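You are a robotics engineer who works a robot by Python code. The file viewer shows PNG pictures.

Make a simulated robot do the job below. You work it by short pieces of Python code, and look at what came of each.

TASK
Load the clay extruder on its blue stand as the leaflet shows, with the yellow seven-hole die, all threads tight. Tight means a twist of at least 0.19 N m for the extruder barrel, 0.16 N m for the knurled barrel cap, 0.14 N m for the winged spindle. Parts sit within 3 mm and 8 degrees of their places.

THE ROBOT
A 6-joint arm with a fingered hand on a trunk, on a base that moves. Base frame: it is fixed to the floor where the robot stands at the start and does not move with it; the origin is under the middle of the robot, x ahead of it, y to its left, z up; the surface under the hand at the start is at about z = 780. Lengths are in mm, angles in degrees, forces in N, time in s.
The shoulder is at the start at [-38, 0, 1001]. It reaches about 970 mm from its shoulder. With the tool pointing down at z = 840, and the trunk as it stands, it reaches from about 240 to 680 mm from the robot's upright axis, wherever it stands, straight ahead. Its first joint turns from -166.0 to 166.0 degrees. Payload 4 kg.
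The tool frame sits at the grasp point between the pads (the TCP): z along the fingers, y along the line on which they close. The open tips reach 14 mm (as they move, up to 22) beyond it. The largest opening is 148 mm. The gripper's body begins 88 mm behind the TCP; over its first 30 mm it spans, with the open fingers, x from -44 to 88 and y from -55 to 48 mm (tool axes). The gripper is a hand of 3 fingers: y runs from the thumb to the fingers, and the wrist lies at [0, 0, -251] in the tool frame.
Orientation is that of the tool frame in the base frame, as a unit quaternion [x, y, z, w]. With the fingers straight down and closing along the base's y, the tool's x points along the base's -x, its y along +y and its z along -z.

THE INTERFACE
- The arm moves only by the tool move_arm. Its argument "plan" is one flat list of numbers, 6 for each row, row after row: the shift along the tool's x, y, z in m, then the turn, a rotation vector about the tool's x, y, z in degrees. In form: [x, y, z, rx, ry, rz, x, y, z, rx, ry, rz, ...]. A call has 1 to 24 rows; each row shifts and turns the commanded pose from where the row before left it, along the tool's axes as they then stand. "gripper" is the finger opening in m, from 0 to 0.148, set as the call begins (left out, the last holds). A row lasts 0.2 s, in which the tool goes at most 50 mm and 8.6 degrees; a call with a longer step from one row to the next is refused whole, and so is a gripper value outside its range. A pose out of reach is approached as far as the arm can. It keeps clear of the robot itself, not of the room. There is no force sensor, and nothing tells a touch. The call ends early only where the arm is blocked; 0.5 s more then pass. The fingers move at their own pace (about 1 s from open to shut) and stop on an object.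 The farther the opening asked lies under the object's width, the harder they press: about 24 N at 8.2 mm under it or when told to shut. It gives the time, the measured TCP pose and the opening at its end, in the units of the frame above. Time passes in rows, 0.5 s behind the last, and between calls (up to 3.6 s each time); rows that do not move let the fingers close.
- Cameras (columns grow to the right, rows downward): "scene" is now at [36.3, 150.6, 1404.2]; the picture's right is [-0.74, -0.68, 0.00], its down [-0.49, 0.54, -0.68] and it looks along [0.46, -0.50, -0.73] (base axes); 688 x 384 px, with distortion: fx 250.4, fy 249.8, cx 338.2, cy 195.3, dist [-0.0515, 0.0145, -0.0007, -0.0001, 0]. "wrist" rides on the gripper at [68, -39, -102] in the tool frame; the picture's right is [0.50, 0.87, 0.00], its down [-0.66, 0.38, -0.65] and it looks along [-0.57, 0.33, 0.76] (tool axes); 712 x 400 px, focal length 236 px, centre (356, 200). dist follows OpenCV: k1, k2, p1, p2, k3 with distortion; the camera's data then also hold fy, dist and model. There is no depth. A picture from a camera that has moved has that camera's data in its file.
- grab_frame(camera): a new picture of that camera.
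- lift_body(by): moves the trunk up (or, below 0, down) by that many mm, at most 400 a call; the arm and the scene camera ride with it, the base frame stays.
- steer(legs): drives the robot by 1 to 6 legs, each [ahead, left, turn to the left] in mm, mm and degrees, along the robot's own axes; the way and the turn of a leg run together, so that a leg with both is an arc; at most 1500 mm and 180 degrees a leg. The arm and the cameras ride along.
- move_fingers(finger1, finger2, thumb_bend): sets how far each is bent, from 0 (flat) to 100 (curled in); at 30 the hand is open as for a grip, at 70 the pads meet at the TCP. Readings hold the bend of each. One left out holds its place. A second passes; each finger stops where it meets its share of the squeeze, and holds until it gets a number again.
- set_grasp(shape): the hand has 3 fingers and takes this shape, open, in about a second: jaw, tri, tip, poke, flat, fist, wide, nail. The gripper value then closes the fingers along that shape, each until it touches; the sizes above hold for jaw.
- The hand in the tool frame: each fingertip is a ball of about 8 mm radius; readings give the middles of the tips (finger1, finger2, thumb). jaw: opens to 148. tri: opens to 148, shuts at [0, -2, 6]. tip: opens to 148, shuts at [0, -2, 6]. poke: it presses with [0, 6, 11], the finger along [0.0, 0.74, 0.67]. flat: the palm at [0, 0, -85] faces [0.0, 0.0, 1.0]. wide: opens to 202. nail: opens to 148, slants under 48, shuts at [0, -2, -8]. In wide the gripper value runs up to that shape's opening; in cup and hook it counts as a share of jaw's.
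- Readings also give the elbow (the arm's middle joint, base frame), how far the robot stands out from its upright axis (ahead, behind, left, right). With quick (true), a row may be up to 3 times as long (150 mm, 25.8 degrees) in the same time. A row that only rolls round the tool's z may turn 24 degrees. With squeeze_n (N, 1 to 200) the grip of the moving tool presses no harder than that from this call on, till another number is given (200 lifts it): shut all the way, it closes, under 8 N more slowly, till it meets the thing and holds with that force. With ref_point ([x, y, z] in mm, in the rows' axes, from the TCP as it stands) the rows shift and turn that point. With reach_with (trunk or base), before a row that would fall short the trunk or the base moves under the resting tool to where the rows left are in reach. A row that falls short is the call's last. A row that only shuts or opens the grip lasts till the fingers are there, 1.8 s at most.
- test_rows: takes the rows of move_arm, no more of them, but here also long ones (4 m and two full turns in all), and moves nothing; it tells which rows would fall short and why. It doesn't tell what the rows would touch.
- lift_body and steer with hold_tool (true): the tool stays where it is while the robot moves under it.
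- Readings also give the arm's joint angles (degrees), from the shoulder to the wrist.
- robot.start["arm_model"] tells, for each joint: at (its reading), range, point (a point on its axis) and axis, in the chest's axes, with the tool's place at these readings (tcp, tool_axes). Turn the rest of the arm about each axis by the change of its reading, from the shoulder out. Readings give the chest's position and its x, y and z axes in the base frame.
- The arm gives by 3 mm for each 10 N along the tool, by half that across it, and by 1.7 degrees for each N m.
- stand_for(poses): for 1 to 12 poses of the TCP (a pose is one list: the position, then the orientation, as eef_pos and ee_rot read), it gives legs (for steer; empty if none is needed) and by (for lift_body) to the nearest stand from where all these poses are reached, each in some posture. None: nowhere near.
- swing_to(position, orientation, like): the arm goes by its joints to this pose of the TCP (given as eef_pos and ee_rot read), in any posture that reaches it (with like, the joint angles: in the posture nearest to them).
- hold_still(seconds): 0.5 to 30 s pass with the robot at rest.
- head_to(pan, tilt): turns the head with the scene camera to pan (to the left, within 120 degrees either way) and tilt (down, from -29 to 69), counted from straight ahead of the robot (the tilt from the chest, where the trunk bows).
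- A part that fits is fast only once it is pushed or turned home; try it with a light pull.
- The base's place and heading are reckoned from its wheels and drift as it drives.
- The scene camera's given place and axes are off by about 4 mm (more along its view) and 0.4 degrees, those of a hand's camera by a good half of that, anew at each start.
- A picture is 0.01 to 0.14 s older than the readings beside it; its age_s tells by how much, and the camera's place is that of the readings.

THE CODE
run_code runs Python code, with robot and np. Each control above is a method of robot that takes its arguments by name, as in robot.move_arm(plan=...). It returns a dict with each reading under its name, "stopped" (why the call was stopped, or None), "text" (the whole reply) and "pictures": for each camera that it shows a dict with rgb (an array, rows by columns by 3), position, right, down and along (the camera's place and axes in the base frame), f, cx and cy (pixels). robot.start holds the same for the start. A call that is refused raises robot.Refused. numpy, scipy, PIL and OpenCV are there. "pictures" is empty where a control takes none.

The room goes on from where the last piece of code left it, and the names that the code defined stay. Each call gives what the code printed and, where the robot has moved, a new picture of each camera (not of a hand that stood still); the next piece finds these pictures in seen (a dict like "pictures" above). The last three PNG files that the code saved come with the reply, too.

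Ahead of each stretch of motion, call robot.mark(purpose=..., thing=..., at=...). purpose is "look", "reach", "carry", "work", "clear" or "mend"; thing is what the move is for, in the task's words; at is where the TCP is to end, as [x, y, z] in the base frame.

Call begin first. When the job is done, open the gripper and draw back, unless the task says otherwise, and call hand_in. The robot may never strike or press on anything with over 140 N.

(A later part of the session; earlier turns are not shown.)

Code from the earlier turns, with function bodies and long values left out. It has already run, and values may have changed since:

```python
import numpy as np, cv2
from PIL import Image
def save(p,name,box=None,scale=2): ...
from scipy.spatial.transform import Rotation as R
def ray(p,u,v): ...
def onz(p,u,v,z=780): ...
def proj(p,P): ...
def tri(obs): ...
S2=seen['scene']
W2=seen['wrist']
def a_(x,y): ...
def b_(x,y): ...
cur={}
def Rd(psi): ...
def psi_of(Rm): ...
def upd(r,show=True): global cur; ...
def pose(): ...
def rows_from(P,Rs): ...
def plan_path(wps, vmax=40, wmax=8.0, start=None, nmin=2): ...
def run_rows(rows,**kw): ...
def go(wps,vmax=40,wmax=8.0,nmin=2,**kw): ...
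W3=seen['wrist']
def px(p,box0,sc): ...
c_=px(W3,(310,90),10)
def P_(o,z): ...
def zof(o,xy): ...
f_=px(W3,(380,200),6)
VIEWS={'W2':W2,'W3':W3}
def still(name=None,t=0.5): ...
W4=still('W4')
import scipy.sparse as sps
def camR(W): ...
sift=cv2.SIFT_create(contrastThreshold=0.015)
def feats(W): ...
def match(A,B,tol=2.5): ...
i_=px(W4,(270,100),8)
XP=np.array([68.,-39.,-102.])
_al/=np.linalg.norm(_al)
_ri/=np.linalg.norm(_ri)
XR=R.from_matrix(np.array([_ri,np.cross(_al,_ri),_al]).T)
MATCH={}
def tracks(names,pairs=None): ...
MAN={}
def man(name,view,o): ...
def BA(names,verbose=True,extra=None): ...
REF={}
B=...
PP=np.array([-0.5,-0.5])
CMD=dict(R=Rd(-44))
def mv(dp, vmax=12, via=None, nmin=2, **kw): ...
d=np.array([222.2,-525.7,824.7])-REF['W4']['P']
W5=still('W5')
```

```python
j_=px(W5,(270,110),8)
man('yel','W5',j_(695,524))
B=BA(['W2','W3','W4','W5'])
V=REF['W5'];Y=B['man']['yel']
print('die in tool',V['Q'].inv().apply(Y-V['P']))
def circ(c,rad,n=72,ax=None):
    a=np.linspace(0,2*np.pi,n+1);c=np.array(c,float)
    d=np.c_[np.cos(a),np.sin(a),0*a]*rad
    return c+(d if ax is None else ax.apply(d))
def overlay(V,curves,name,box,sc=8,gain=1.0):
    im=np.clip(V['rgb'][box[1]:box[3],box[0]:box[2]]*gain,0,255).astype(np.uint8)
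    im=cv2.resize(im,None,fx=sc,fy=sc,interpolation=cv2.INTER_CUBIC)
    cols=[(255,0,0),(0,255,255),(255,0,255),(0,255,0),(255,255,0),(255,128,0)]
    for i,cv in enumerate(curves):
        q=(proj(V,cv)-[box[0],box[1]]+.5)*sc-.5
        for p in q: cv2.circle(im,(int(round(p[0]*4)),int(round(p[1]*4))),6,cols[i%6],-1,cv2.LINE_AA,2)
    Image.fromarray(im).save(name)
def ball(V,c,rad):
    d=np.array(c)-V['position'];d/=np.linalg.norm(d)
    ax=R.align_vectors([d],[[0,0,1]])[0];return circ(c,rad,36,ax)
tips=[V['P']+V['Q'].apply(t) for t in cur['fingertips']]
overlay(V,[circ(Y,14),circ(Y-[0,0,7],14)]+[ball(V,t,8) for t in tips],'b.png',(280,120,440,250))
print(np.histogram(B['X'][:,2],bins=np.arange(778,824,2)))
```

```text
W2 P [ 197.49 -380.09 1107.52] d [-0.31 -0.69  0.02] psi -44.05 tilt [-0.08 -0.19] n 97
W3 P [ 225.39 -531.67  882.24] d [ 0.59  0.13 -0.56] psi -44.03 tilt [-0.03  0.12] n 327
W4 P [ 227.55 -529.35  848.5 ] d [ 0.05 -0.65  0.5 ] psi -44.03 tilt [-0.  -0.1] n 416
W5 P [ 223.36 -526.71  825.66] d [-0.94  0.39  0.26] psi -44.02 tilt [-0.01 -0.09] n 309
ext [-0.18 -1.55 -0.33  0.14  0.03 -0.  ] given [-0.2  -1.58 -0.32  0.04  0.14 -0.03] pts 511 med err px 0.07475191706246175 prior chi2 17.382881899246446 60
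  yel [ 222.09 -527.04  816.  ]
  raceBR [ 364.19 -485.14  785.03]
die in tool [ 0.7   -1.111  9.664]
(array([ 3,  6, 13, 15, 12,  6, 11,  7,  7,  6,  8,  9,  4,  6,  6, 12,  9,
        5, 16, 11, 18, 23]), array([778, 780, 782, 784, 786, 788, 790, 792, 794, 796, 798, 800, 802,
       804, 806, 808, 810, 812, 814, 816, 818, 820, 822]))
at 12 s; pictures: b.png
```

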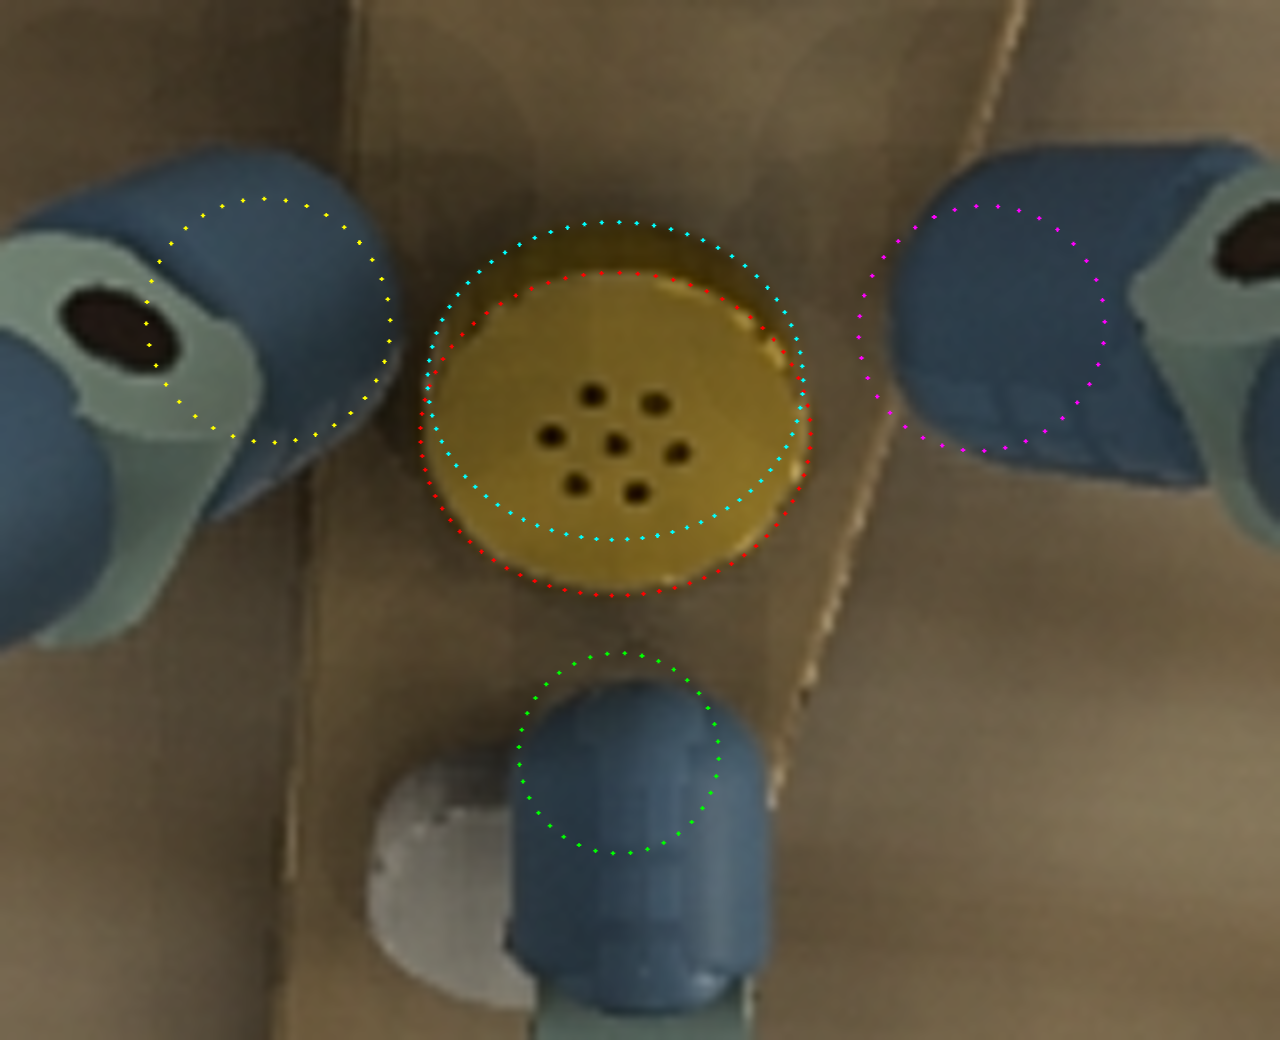

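```python
robot.mark(purpose="reach",thing="yellow seven-hole die",at=[222.2,-527.3,822.3])
r=mv([-1.2,-0.6,-3.4],vmax=3)
r=run_rows([[0]*6],gripper=0.0,squeeze_n=10)
W6=still('W6')
save(W6,'b.png',(270,110,450,260),8)
```

```text
t 12.7 pos [222.0, -526.3, 822.5] psi -43.90 zax [0.0, 0.0, -1.0] gap 38.1 j [22.7, 35.9, 0.0, 76.9, 5.2, 56.8, -115.1] stop None # 0
   tips [[23.1, 13.8, 5.8], [-22.9, 12.9, 6.2], [-0.4, -27.1, 6.6]] bend [60.0, 60.0, 60.0]
t 14.0 pos [223.5, -528.0, 822.9] psi -43.94 zax [0.0, 0.0, -1.0] gap 17.3 j [22.7, 35.9, 0.0, 76.9, 5.2, 56.8, -115.1] stop None # 0
   tips [[13.4, 7.2, 5.1], [-16.0, 9.2, 6.6], [0.7, -16.9, 5.6]] bend [66.0, 65.0, 66.0]
t 14.5 pos [223.8, -527.2, 823.6] psi -44.05 zax [0.0019, -0.0008, -1.0] gap 17.9 j [22.7, 35.8, 0.0, 76.9, 5.2, 56.8, -115.1] stop None # 0
   tips [[13.4, 7.2, 5.1], [-15.1, 8.4, 5.1], [-0.1, -13.1, 5.9]] bend [67.0, 66.0, 66.0]
   cam [ 145.7 -508.5  925.6] [ 0.24   0.971 -0.001] [ 0.635 -0.158 -0.756]
at 14 s; pictures: scene, wrist, b.png
```

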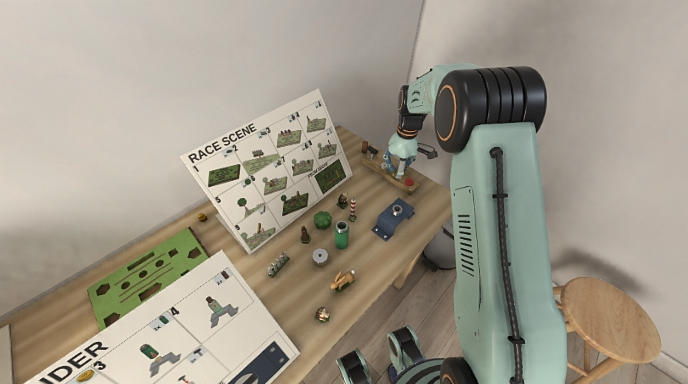

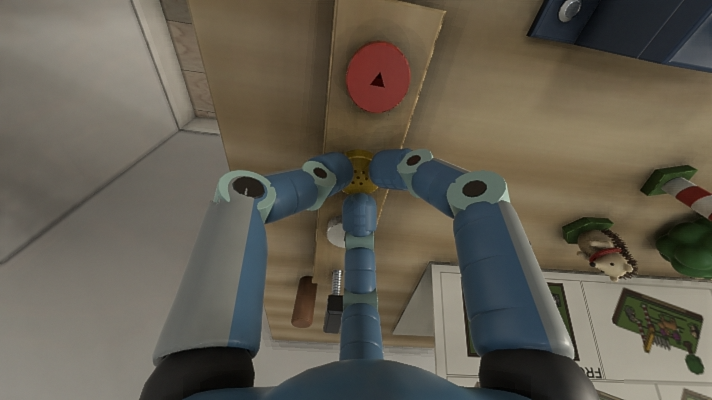

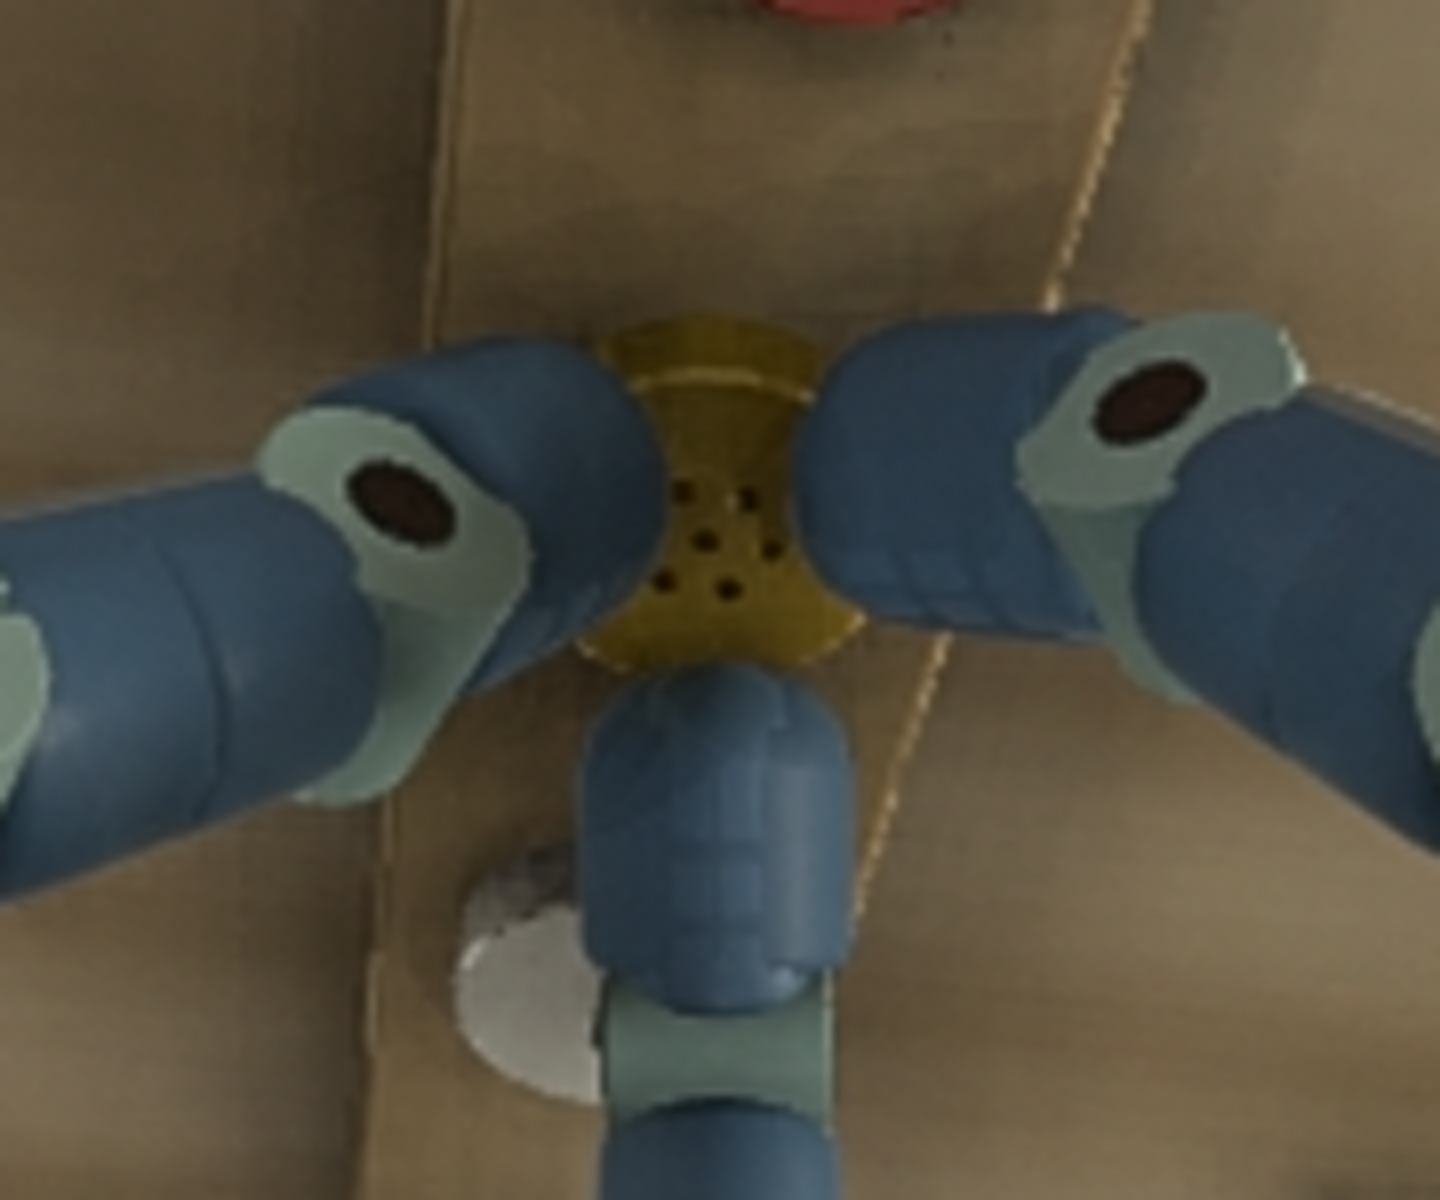

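```python
k_=px(W6,(270,110),8)
man('yel','W6',k_(705,540))
B=BA(['W2','W3','W4','W5','W6'])
V=REF['W3']
tips=[V['P']+V['Q'].apply(t) for t in [[71,41,6],[-71,41,6],[0,-82,6]]]
overlay(V,[ball(V,t,8) for t in tips],'a.png',(130,60,600,300),3,1.5)
overlay(V,[ball(V,t,8) for t in tips],'b.png',(320,230,400,340),8,1.8)
```

```text
W2 P [ 197.59 -380.1  1107.58] d [-0.21 -0.7   0.08] psi -44.06 tilt [-0.07 -0.17] n 103
W3 P [ 225.59 -531.66  882.12] d [ 0.79  0.14 -0.68] psi -44.04 tilt [-0.    0.15] n 349
W4 P [ 227.78 -529.29  848.31] d [ 0.28 -0.59  0.31] psi -44.04 tilt [ 0.03 -0.07] n 479
W5 P [ 223.57 -526.65  825.47] d [-0.73  0.45  0.07] psi -44.04 tilt [ 0.02 -0.07] n 450
W6 P [ 222.98 -527.25  824.03] d [-0.82 -0.05  0.43] psi -44.01 tilt [ 0.01 -0.14] n 429
ext [ 0.05 -1.54 -0.3   0.13  0.06 -0.01] given [-0.02 -1.62 -0.3   0.05  0.13 -0.05] pts 738 med err px 0.08197267677220757 prior chi2 22.798335601900824 72
  yel [ 222.39 -526.81  815.43]
  raceBR [ 364.5  -484.78  784.85]
at 14 s; pictures: a.png, b.png
```

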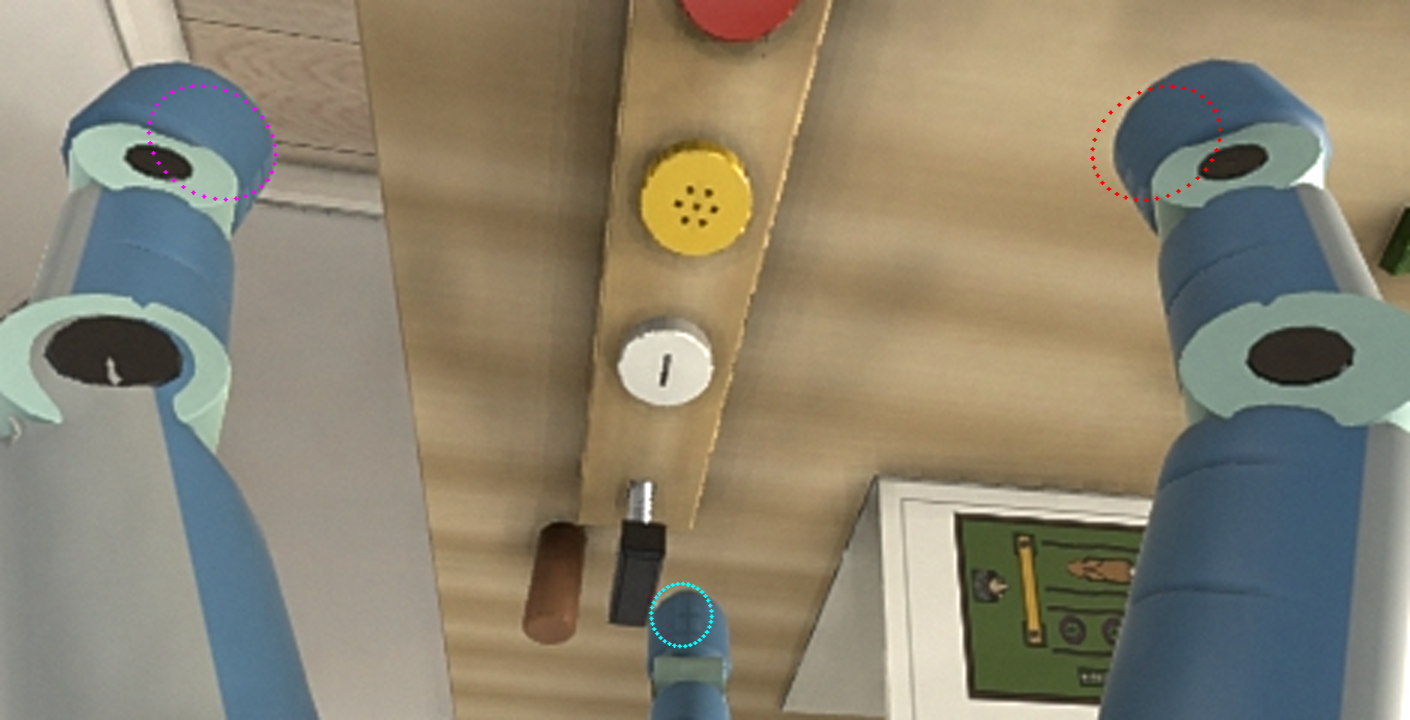

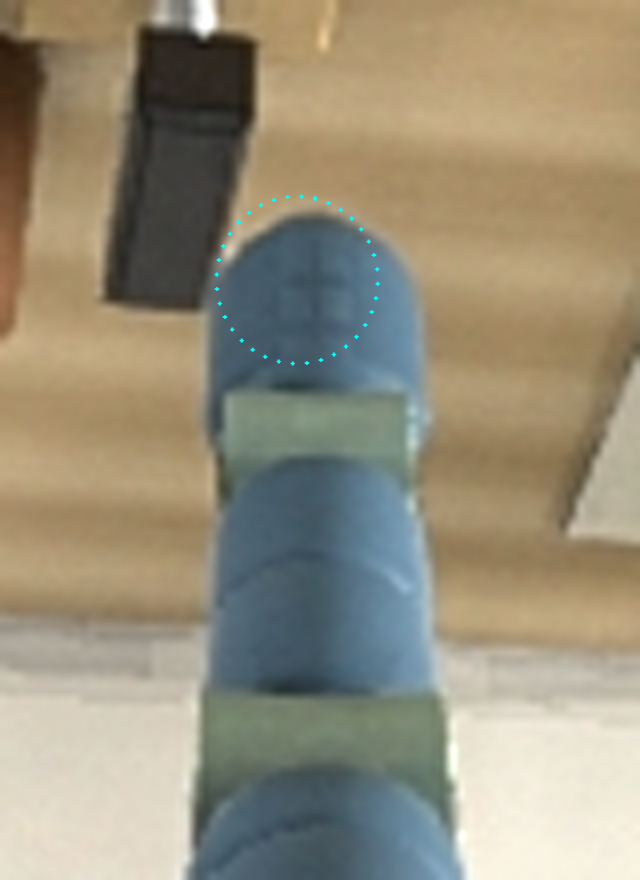

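```python
robot.mark(purpose="mend",thing="yellow seven-hole die",at=[223.5,-528.2,817.5])
rows=plan_path([(np.array([1.1,-1.0,-4.7]),CMD['R'])],3,start=(np.zeros(3),CMD['R']))
r=run_rows(np.vstack([np.zeros((1,6)),rows]),gripper=0.039)
W7=still('W7')
save(W7,'b.png',(270,110,450,260),8)
```

```text
t 15.9 pos [222.9, -527.5, 820.2] psi -44.05 zax [0.0019, -0.0008, -1.0] gap 38.4 j [22.7, 36.4, 0.0, 76.7, 5.2, 56.5, -115.2] stop None # 0
   tips [[24.2, 13.3, 6.7], [-23.2, 14.4, 6.2], [0.0, -27.6, 5.9]] bend [59.0, 59.0, 60.0]
t 16.4 pos [222.8, -527.6, 820.2] psi -44.05 zax [0.0019, -0.0008, -1.0] gap 38.4 j [22.7, 36.4, 0.0, 76.6, 5.3, 56.6, -115.2] stop None # 0
   tips [[24.2, 13.3, 6.7], [-23.2, 14.4, 6.2], [0.0, -26.5, 6.2]] bend [59.0, 59.0, 60.0]
   cam [ 145.8 -509.5  921.3] [0.241 0.971 0.   ] [ 0.636 -0.158 -0.755]
at 16 s; pictures: scene, wrist, b.png
```

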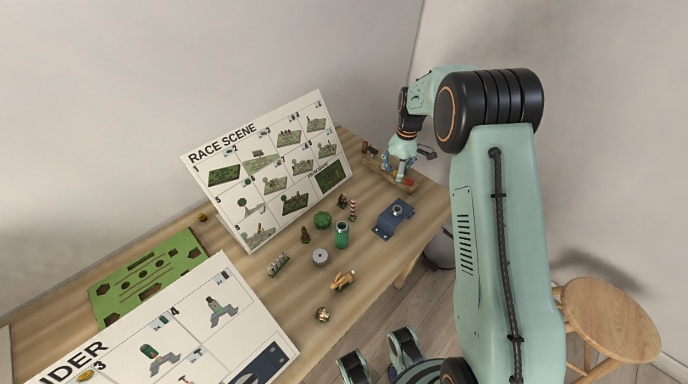

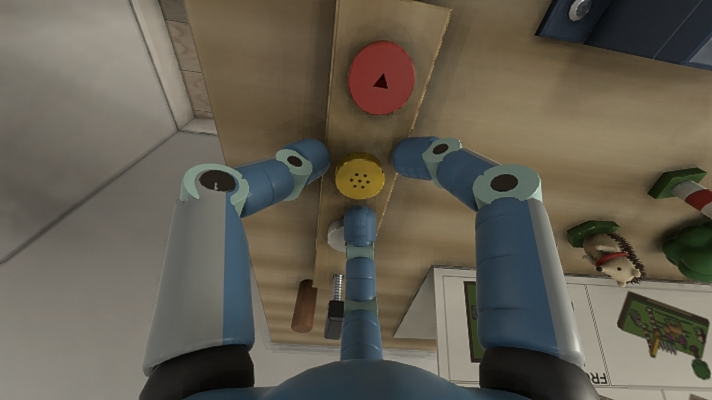

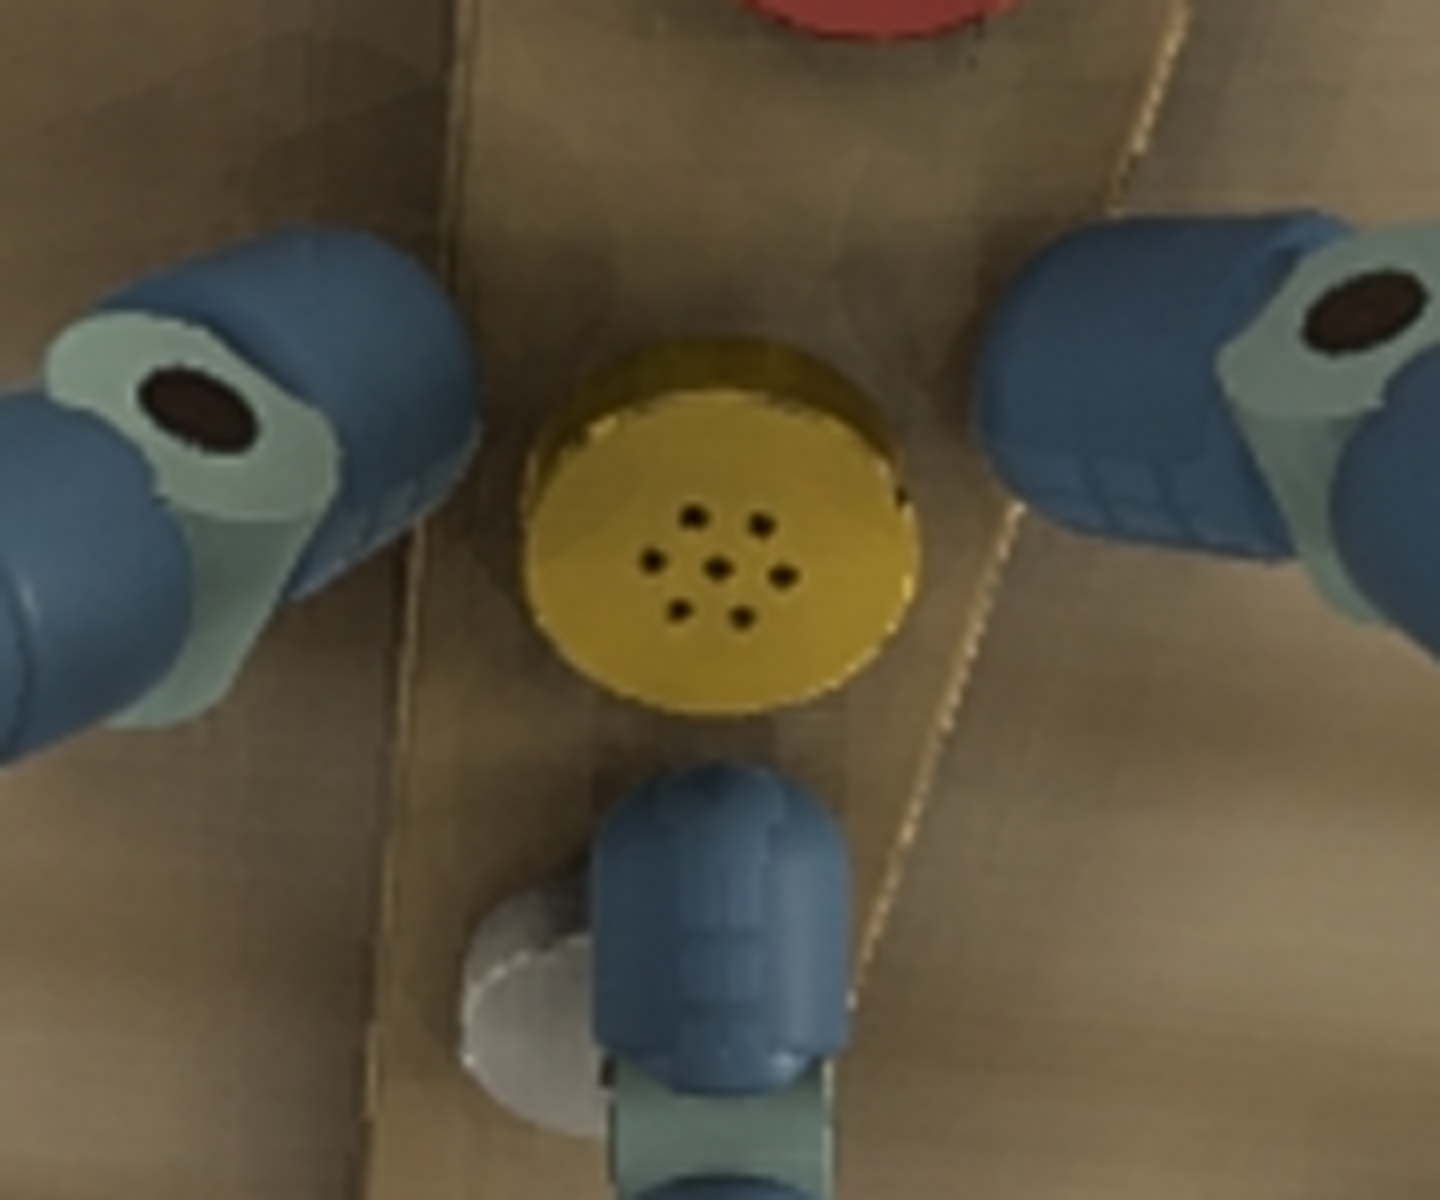

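```python
l_=px(W7,(270,110),8)
man('yel','W7',l_(717,568))
r=mv([0,0,-2.0],vmax=3)
W8=still('W8')
B=BA(['W2','W3','W4','W5','W6','W7','W8'])
save(W8,'b.png',(270,110,450,260),8)
```

```text
t 17.2 pos [223.1, -527.2, 817.6] psi -44.05 zax [0.0008, 0.0019, -1.0] gap 38.8 j [22.6, 36.5, 0.0, 76.6, 5.2, 56.6, -115.1] stop None # 0
   tips [[24.0, 13.2, 5.9], [-23.0, 13.5, 6.4], [0.0, -26.5, 6.2]] bend [60.0, 60.0, 60.0]
t 17.7 pos [223.3, -527.4, 817.5] psi -44.05 zax [0.0019, -0.0008, -1.0] gap 39.0 j [22.6, 36.4, 0.0, 76.7, 5.3, 56.4, -115.2] stop None # 0
   tips [[24.0, 13.2, 5.9], [-23.0, 13.5, 6.4], [0.0, -26.5, 6.2]] bend [60.0, 60.0, 60.0]
   cam [ 147.1 -509.   921. ] [ 0.241  0.971 -0.001] [ 0.636 -0.158 -0.755]
W2 P [ 197.55 -380.25 1107.62] d [-0.25 -0.85  0.12] psi -44.08 tilt [-0.06 -0.17] n 105
W3 P [ 225.23 -531.39  882.18] d [ 0.43  0.41 -0.62] psi -44.08 tilt [-0.01  0.15] n 360
W4 P [ 227.55 -529.08  848.34] d [ 0.05 -0.38  0.34] psi -44.06 tilt [ 0.02 -0.06] n 529
W5 P [ 223.38 -526.39  825.48] d [-0.92  0.71  0.08] psi -44.06 tilt [ 0.02 -0.07] n 615
W6 P [ 222.75 -527.02  823.98] d [-1.05  0.18  0.38] psi -44.02 tilt [ 0.01 -0.13] n 589
W7 P [ 223.25 -528.15  819.08] d [ 0.45 -0.55 -1.12] psi -44.01 tilt [ 0.08 -0.05] n 613
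W8 P [ 224.03 -527.69  818.57] d [ 0.73 -0.29  1.07] psi -44.00 tilt [ 0.12 -0.07] n 560
ext [ 0.07 -1.28 -0.33  0.18  0.1   0.01] given [-0.12 -1.49 -0.33  0.04  0.12 -0.05] pts 1151 med err px 0.10816960195818971 prior chi2 31.545235282557897 96
  yel [ 222.17 -526.22  815.46]
  raceBR [ 364.32 -484.15  784.77]
at 18 s; pictures: scene, wrist, b.png
```

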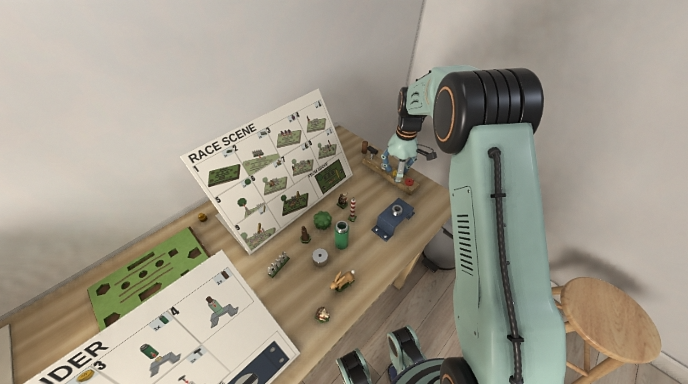

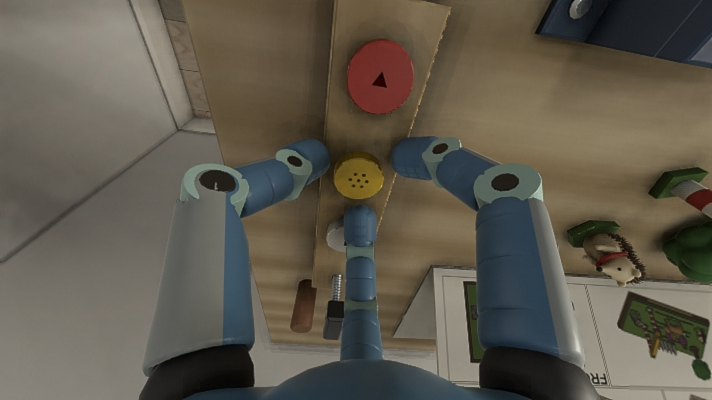

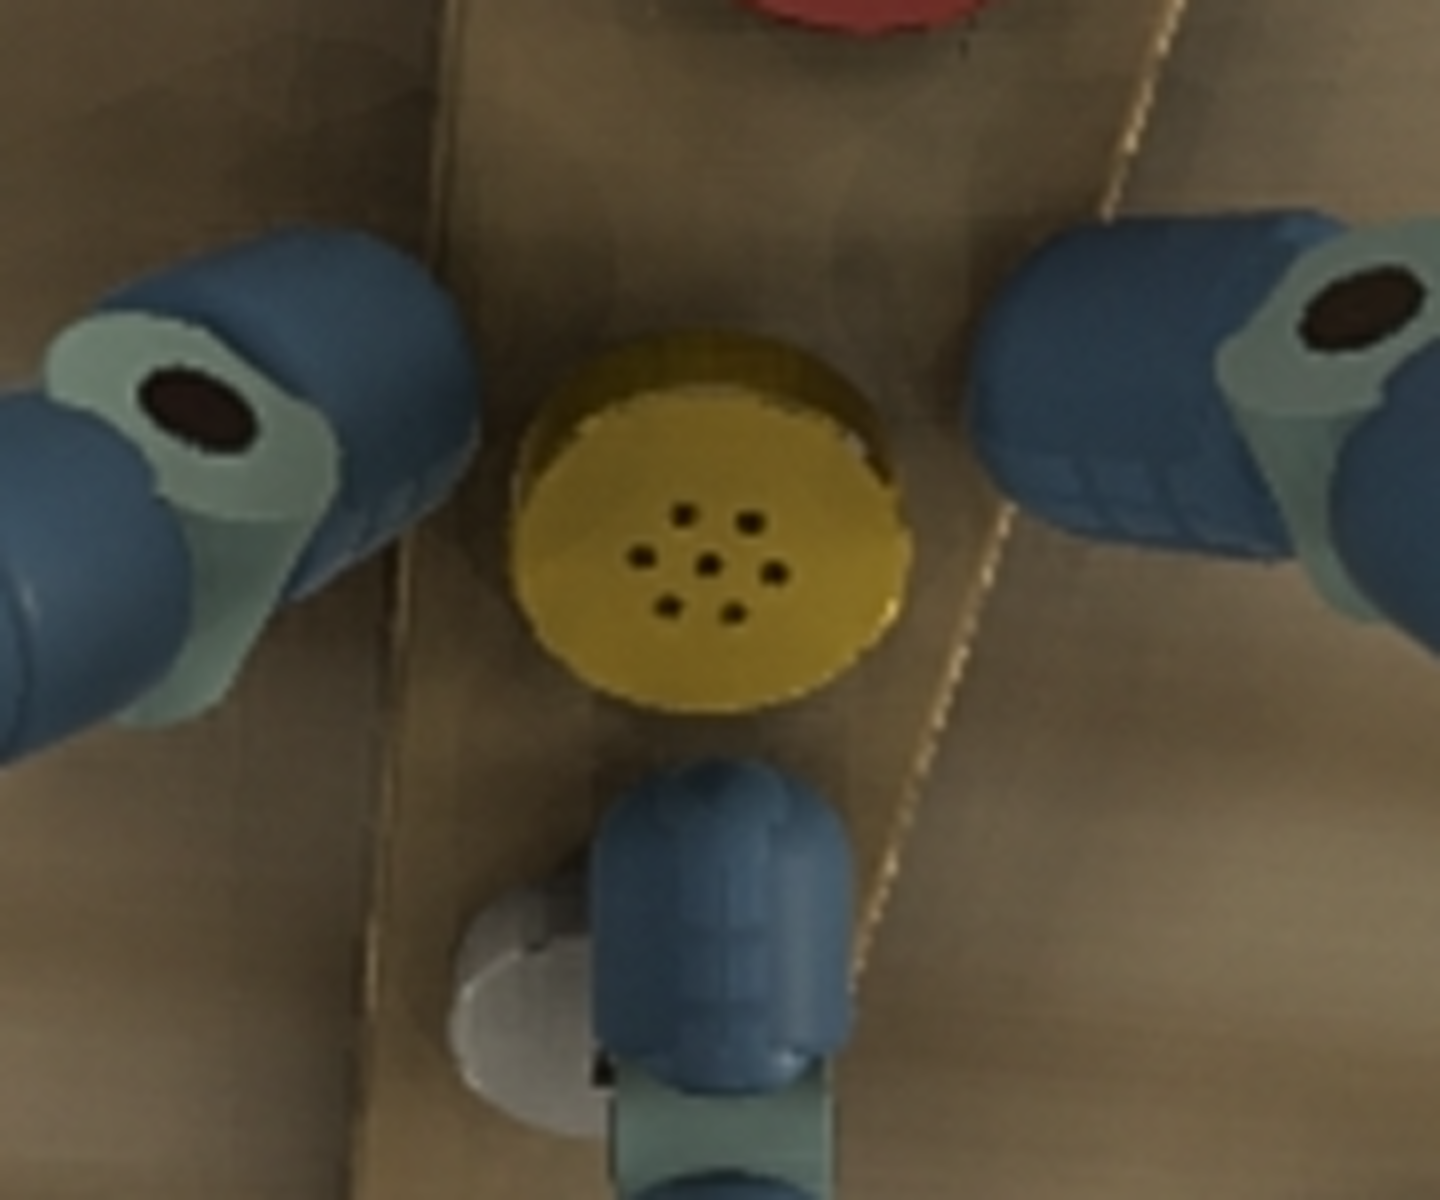

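```python
robot.mark(purpose="reach",thing="yellow seven-hole die",at=[223.5,-528,818.5])
r=run_rows([[0]*6],gripper=0.0,squeeze_n=8)
W9=still('W9')
save(W9,'b.png',(270,110,450,260),8)
```

```text
t 18.6 pos [222.8, -527.4, 819.9] psi -44.05 zax [0.0004, -0.0045, -1.0] gap 24.3 j [22.5, 36.4, 0.0, 76.7, 5.2, 56.4, -115.0] stop None # 0
   tips [[18.5, 9.8, 5.9], [-16.3, 8.8, 5.9], [-0.2, -22.8, 6.6]] bend [63.0, 64.0, 63.0]
t 19.1 pos [224.3, -528.0, 817.9] psi -43.79 zax [0.0004, -0.0045, -1.0] gap 26.1 j [22.5, 36.5, 0.0, 76.6, 5.0, 56.4, -114.9] stop None # 0
   tips [[17.2, 9.8, 4.9], [-16.2, 9.2, 5.2], [-0.6, -21.9, 5.9]] bend [64.0, 65.0, 62.0]
   cam [ 147.6 -510.9  920.4] [ 0.24   0.971 -0.004] [ 0.634 -0.16  -0.757]
at 19 s; pictures: scene, wrist, b.png
```

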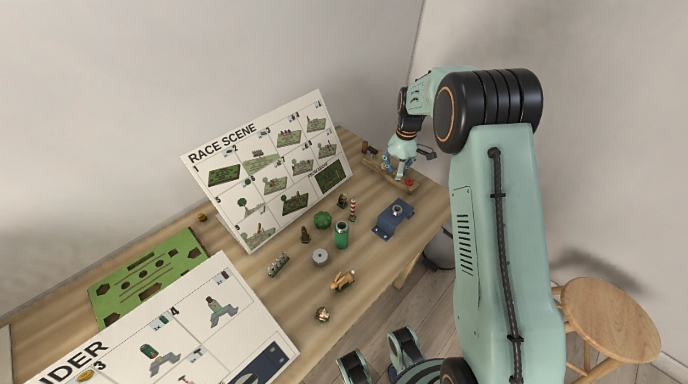

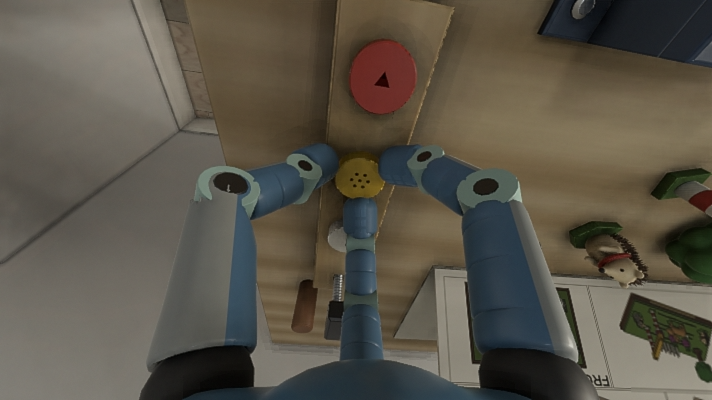

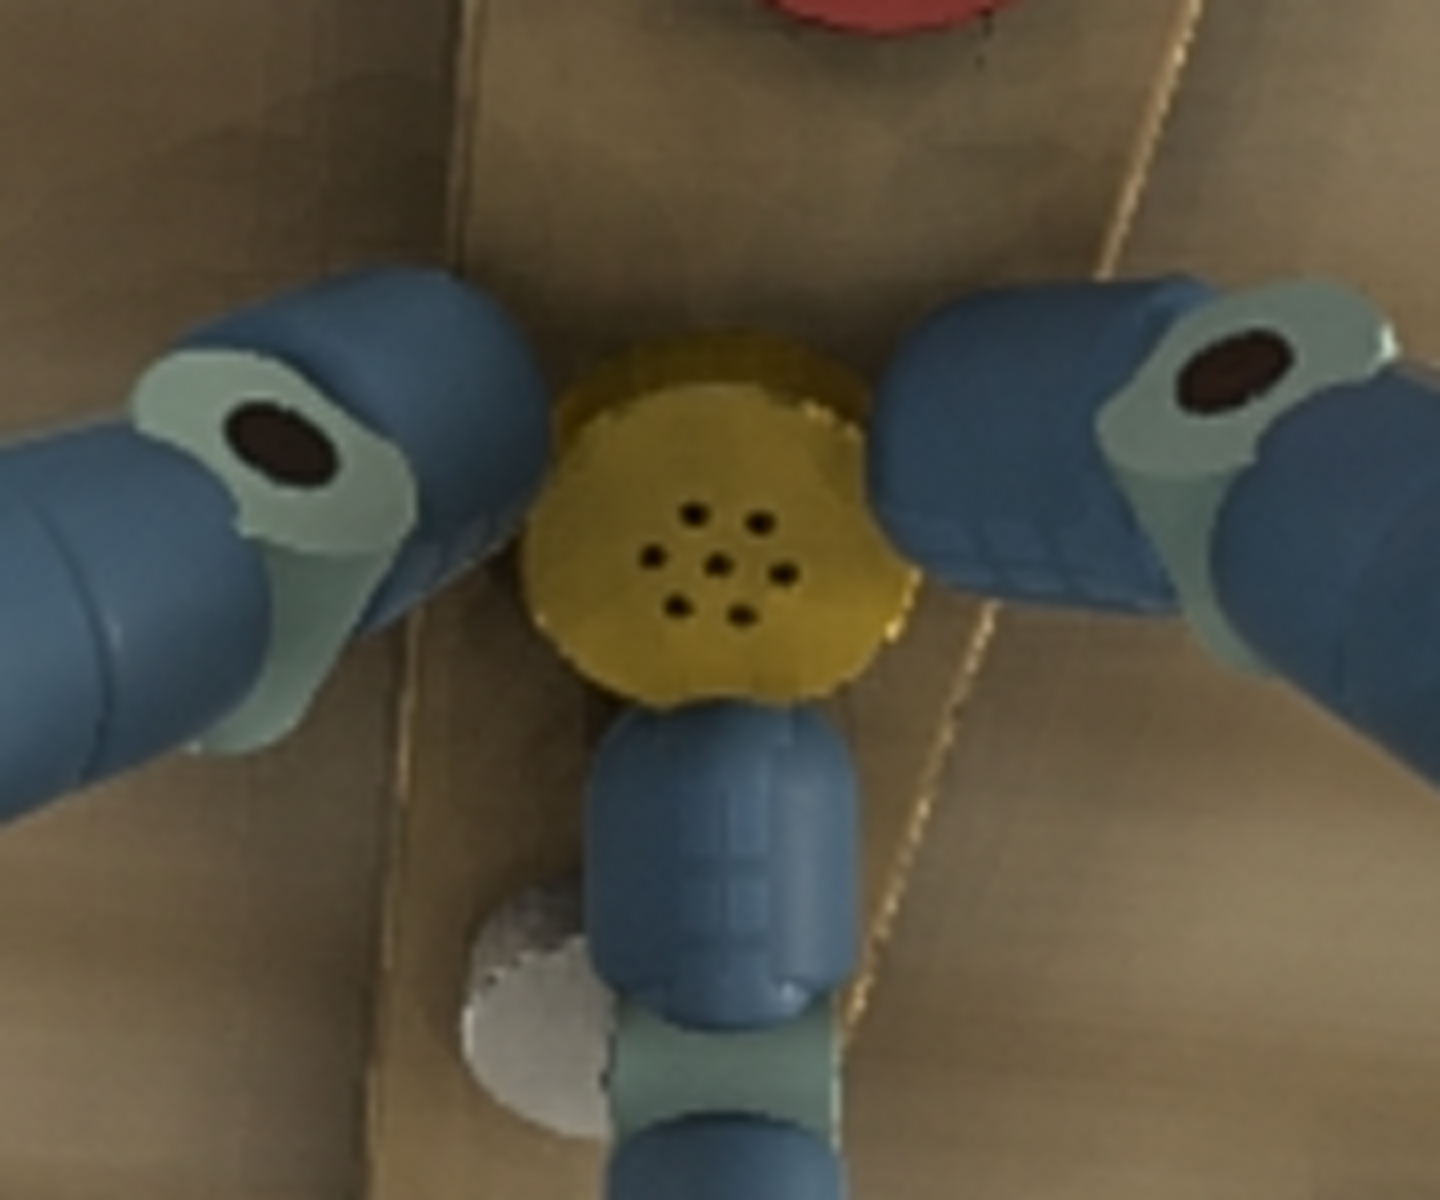

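```python
robot.mark(purpose="carry",thing="yellow seven-hole die",at=[223.5,-528,850])
r=mv([0,0,34],vmax=7)
W10=still('W10')
save(W10,'b.png',(270,110,450,260),8)
```

```text
t 20.8 pos [224.0, -526.8, 852.0] psi -43.94 zax [0.0, 0.0, -1.0] gap 22.5 j [22.8, 34.1, 0.0, 75.4, 5.0, 60.1, -114.9] stop None # 0
   tips [[10.2, 6.5, 2.8], [-8.8, 6.9, 2.4], [0.2, -15.5, 4.7]] bend [69.0, 70.0, 64.0]
t 21.3 pos [224.1, -526.9, 851.9] psi -43.94 zax [0.0, 0.0, -1.0] gap 10.7 j [22.8, 34.1, 0.0, 75.4, 5.0, 60.1, -114.9] stop None # 0
   tips [[10.3, 6.5, 6.3], [-11.1, 6.0, 6.1], [-0.4, -13.3, 6.3]] bend [68.0, 68.0, 66.0]
   cam [ 147.5 -508.8  952.3] [ 0.243  0.97  -0.003] [ 0.634 -0.161 -0.756]
at 21 s; pictures: scene, wrist, b.png
```

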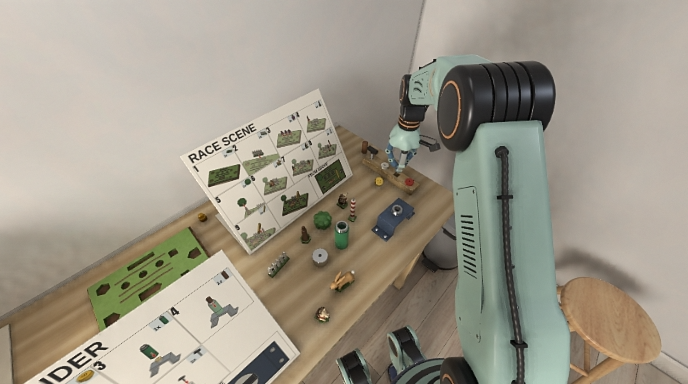

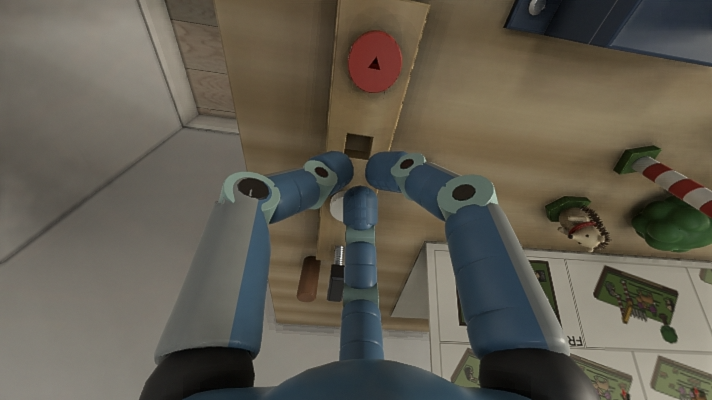

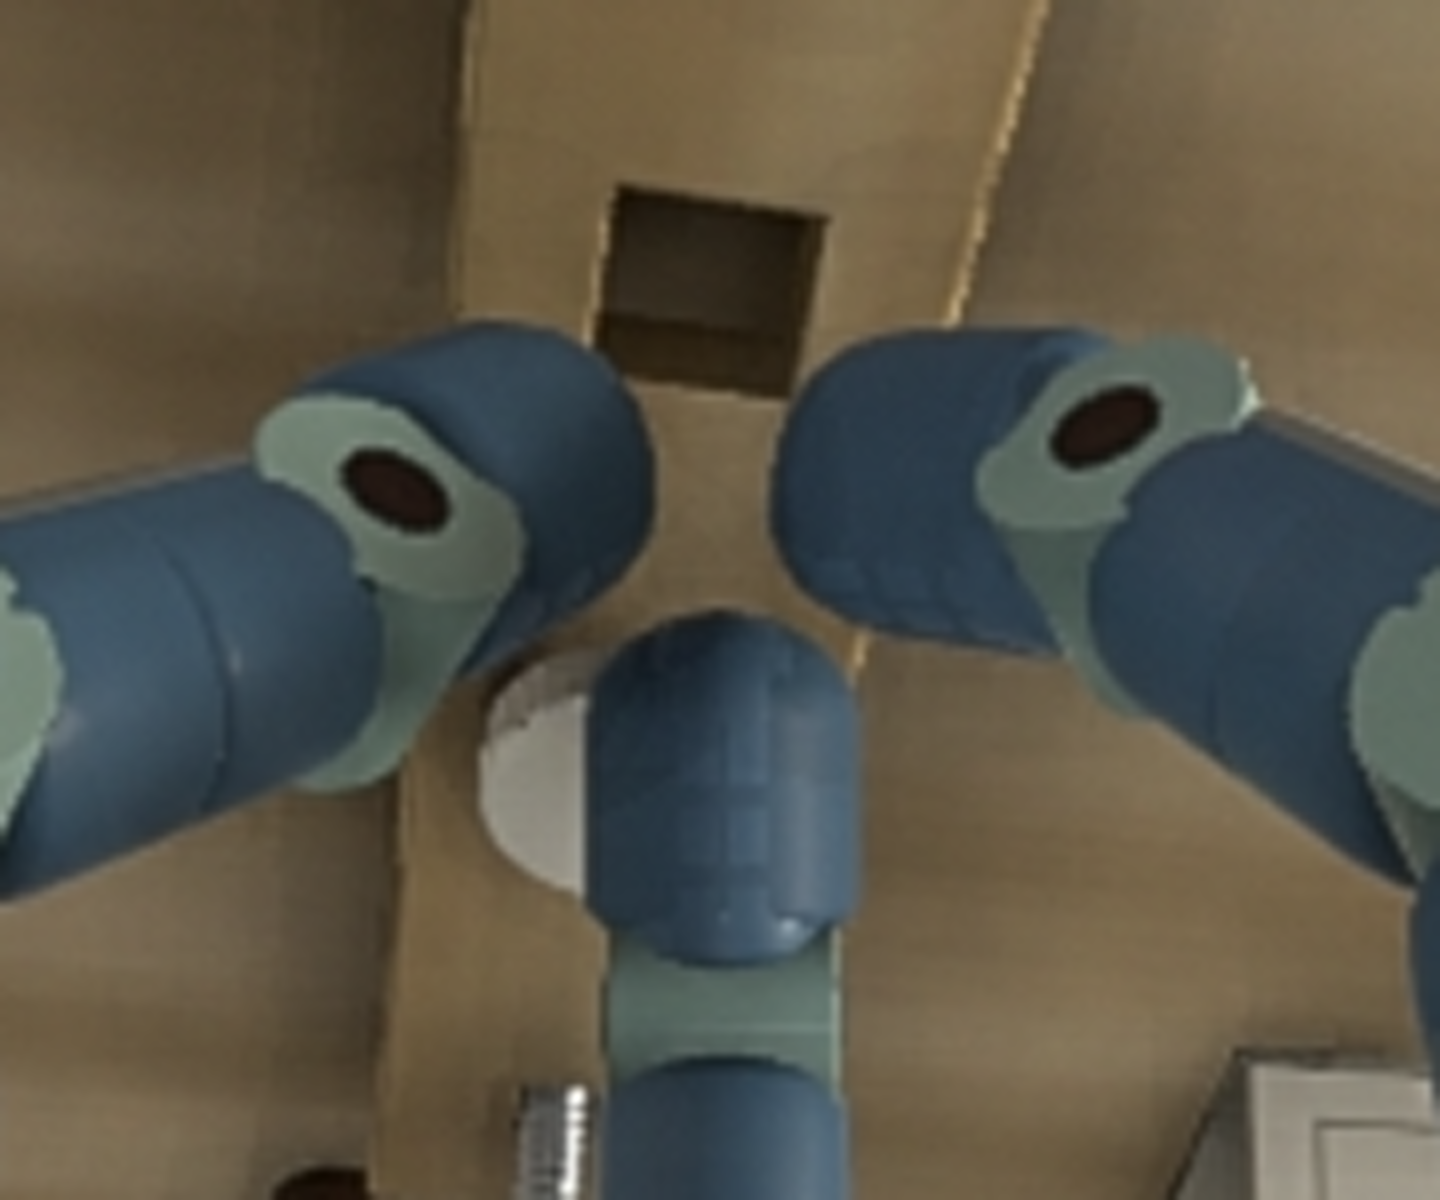

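```python
S=robot.grab_frame(camera='scene')['pictures']['scene']
acc=np.mean([robot.grab_frame(camera='scene')['pictures']['scene']['rgb'].astype(float) for _ in range(3)],0).astype(np.uint8)
save(acc,'a.png',(350,135,430,215),12)
save(W10,'b.png',(330,80,560,280),5)
print(onz(S,379.5,181,785),onz(S,379.5,181,790), onz(S2,*a_(748,337)[1:],811.5), onz(S,398,174.7,805))
```

```text
[ 272.69  -491.847  785.   ] [ 271.81  -487.093  790.   ] [ 228.045 -525.955  811.5  ] [ 221.513 -525.818  805.   ]
at 23 s; pictures: a.png, b.png
```

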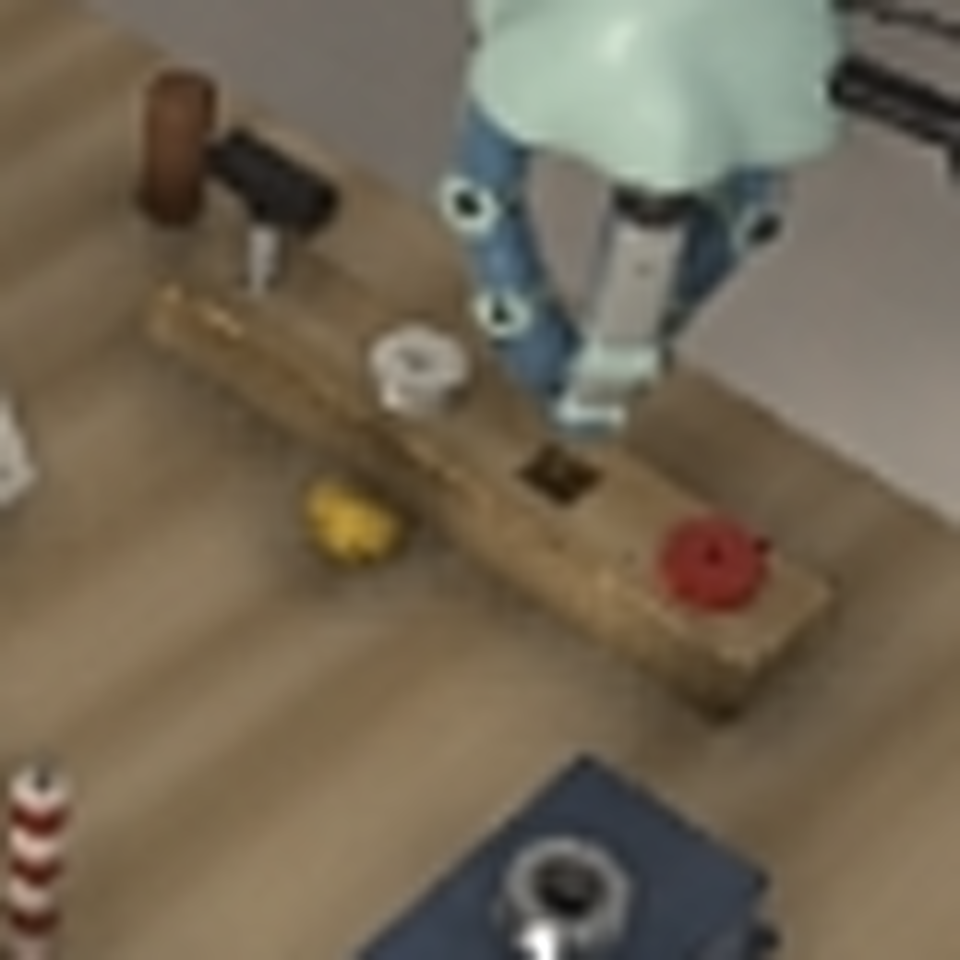

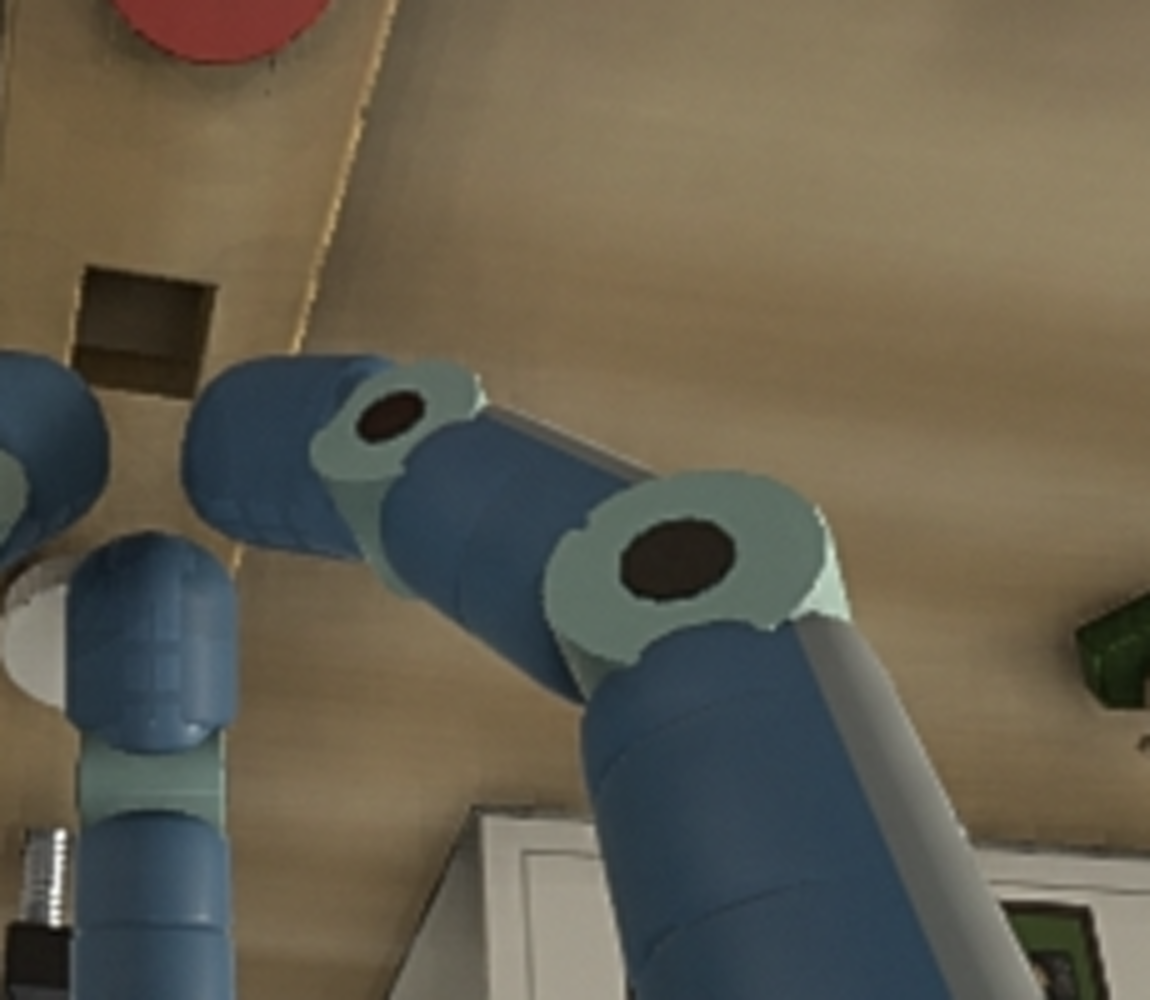

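```python
robot.mark(purpose="mend",thing="yellow seven-hole die",at=[268,-490,850])
r=mv([44,37,-2],vmax=14,gripper=0.06)
W11=still('W11',1.0)
save(W11,'b.png',(310,90,410,180),12)
```

```text
t 24.7 pos [268.0, -490.6, 847.6] psi -43.94 zax [0.0, 0.0, -1.0] gap 60.1 j [17.2, 31.9, 0.0, 79.3, 3.8, 58.0, -108.9] stop None # 0
   tips [[32.2, 18.7, 6.5], [-33.1, 19.6, 6.0], [-0.9, -37.8, 6.2]] bend [54.0, 54.0, 54.0]
t 25.7 pos [267.8, -490.8, 847.4] psi -44.05 zax [-0.0008, -0.0019, -1.0] gap 60.1 j [17.2, 31.9, 0.0, 79.3, 3.9, 58.1, -109.0] stop None # 0
   tips [[32.2, 18.7, 6.5], [-33.1, 19.6, 6.0], [-0.9, -37.8, 6.2]] bend [54.0, 54.0, 54.0]
   cam [ 190.9 -472.   950.1] [ 0.241  0.971 -0.001] [ 0.633 -0.159 -0.757]
at 26 s; pictures: scene, wrist, b.png
```

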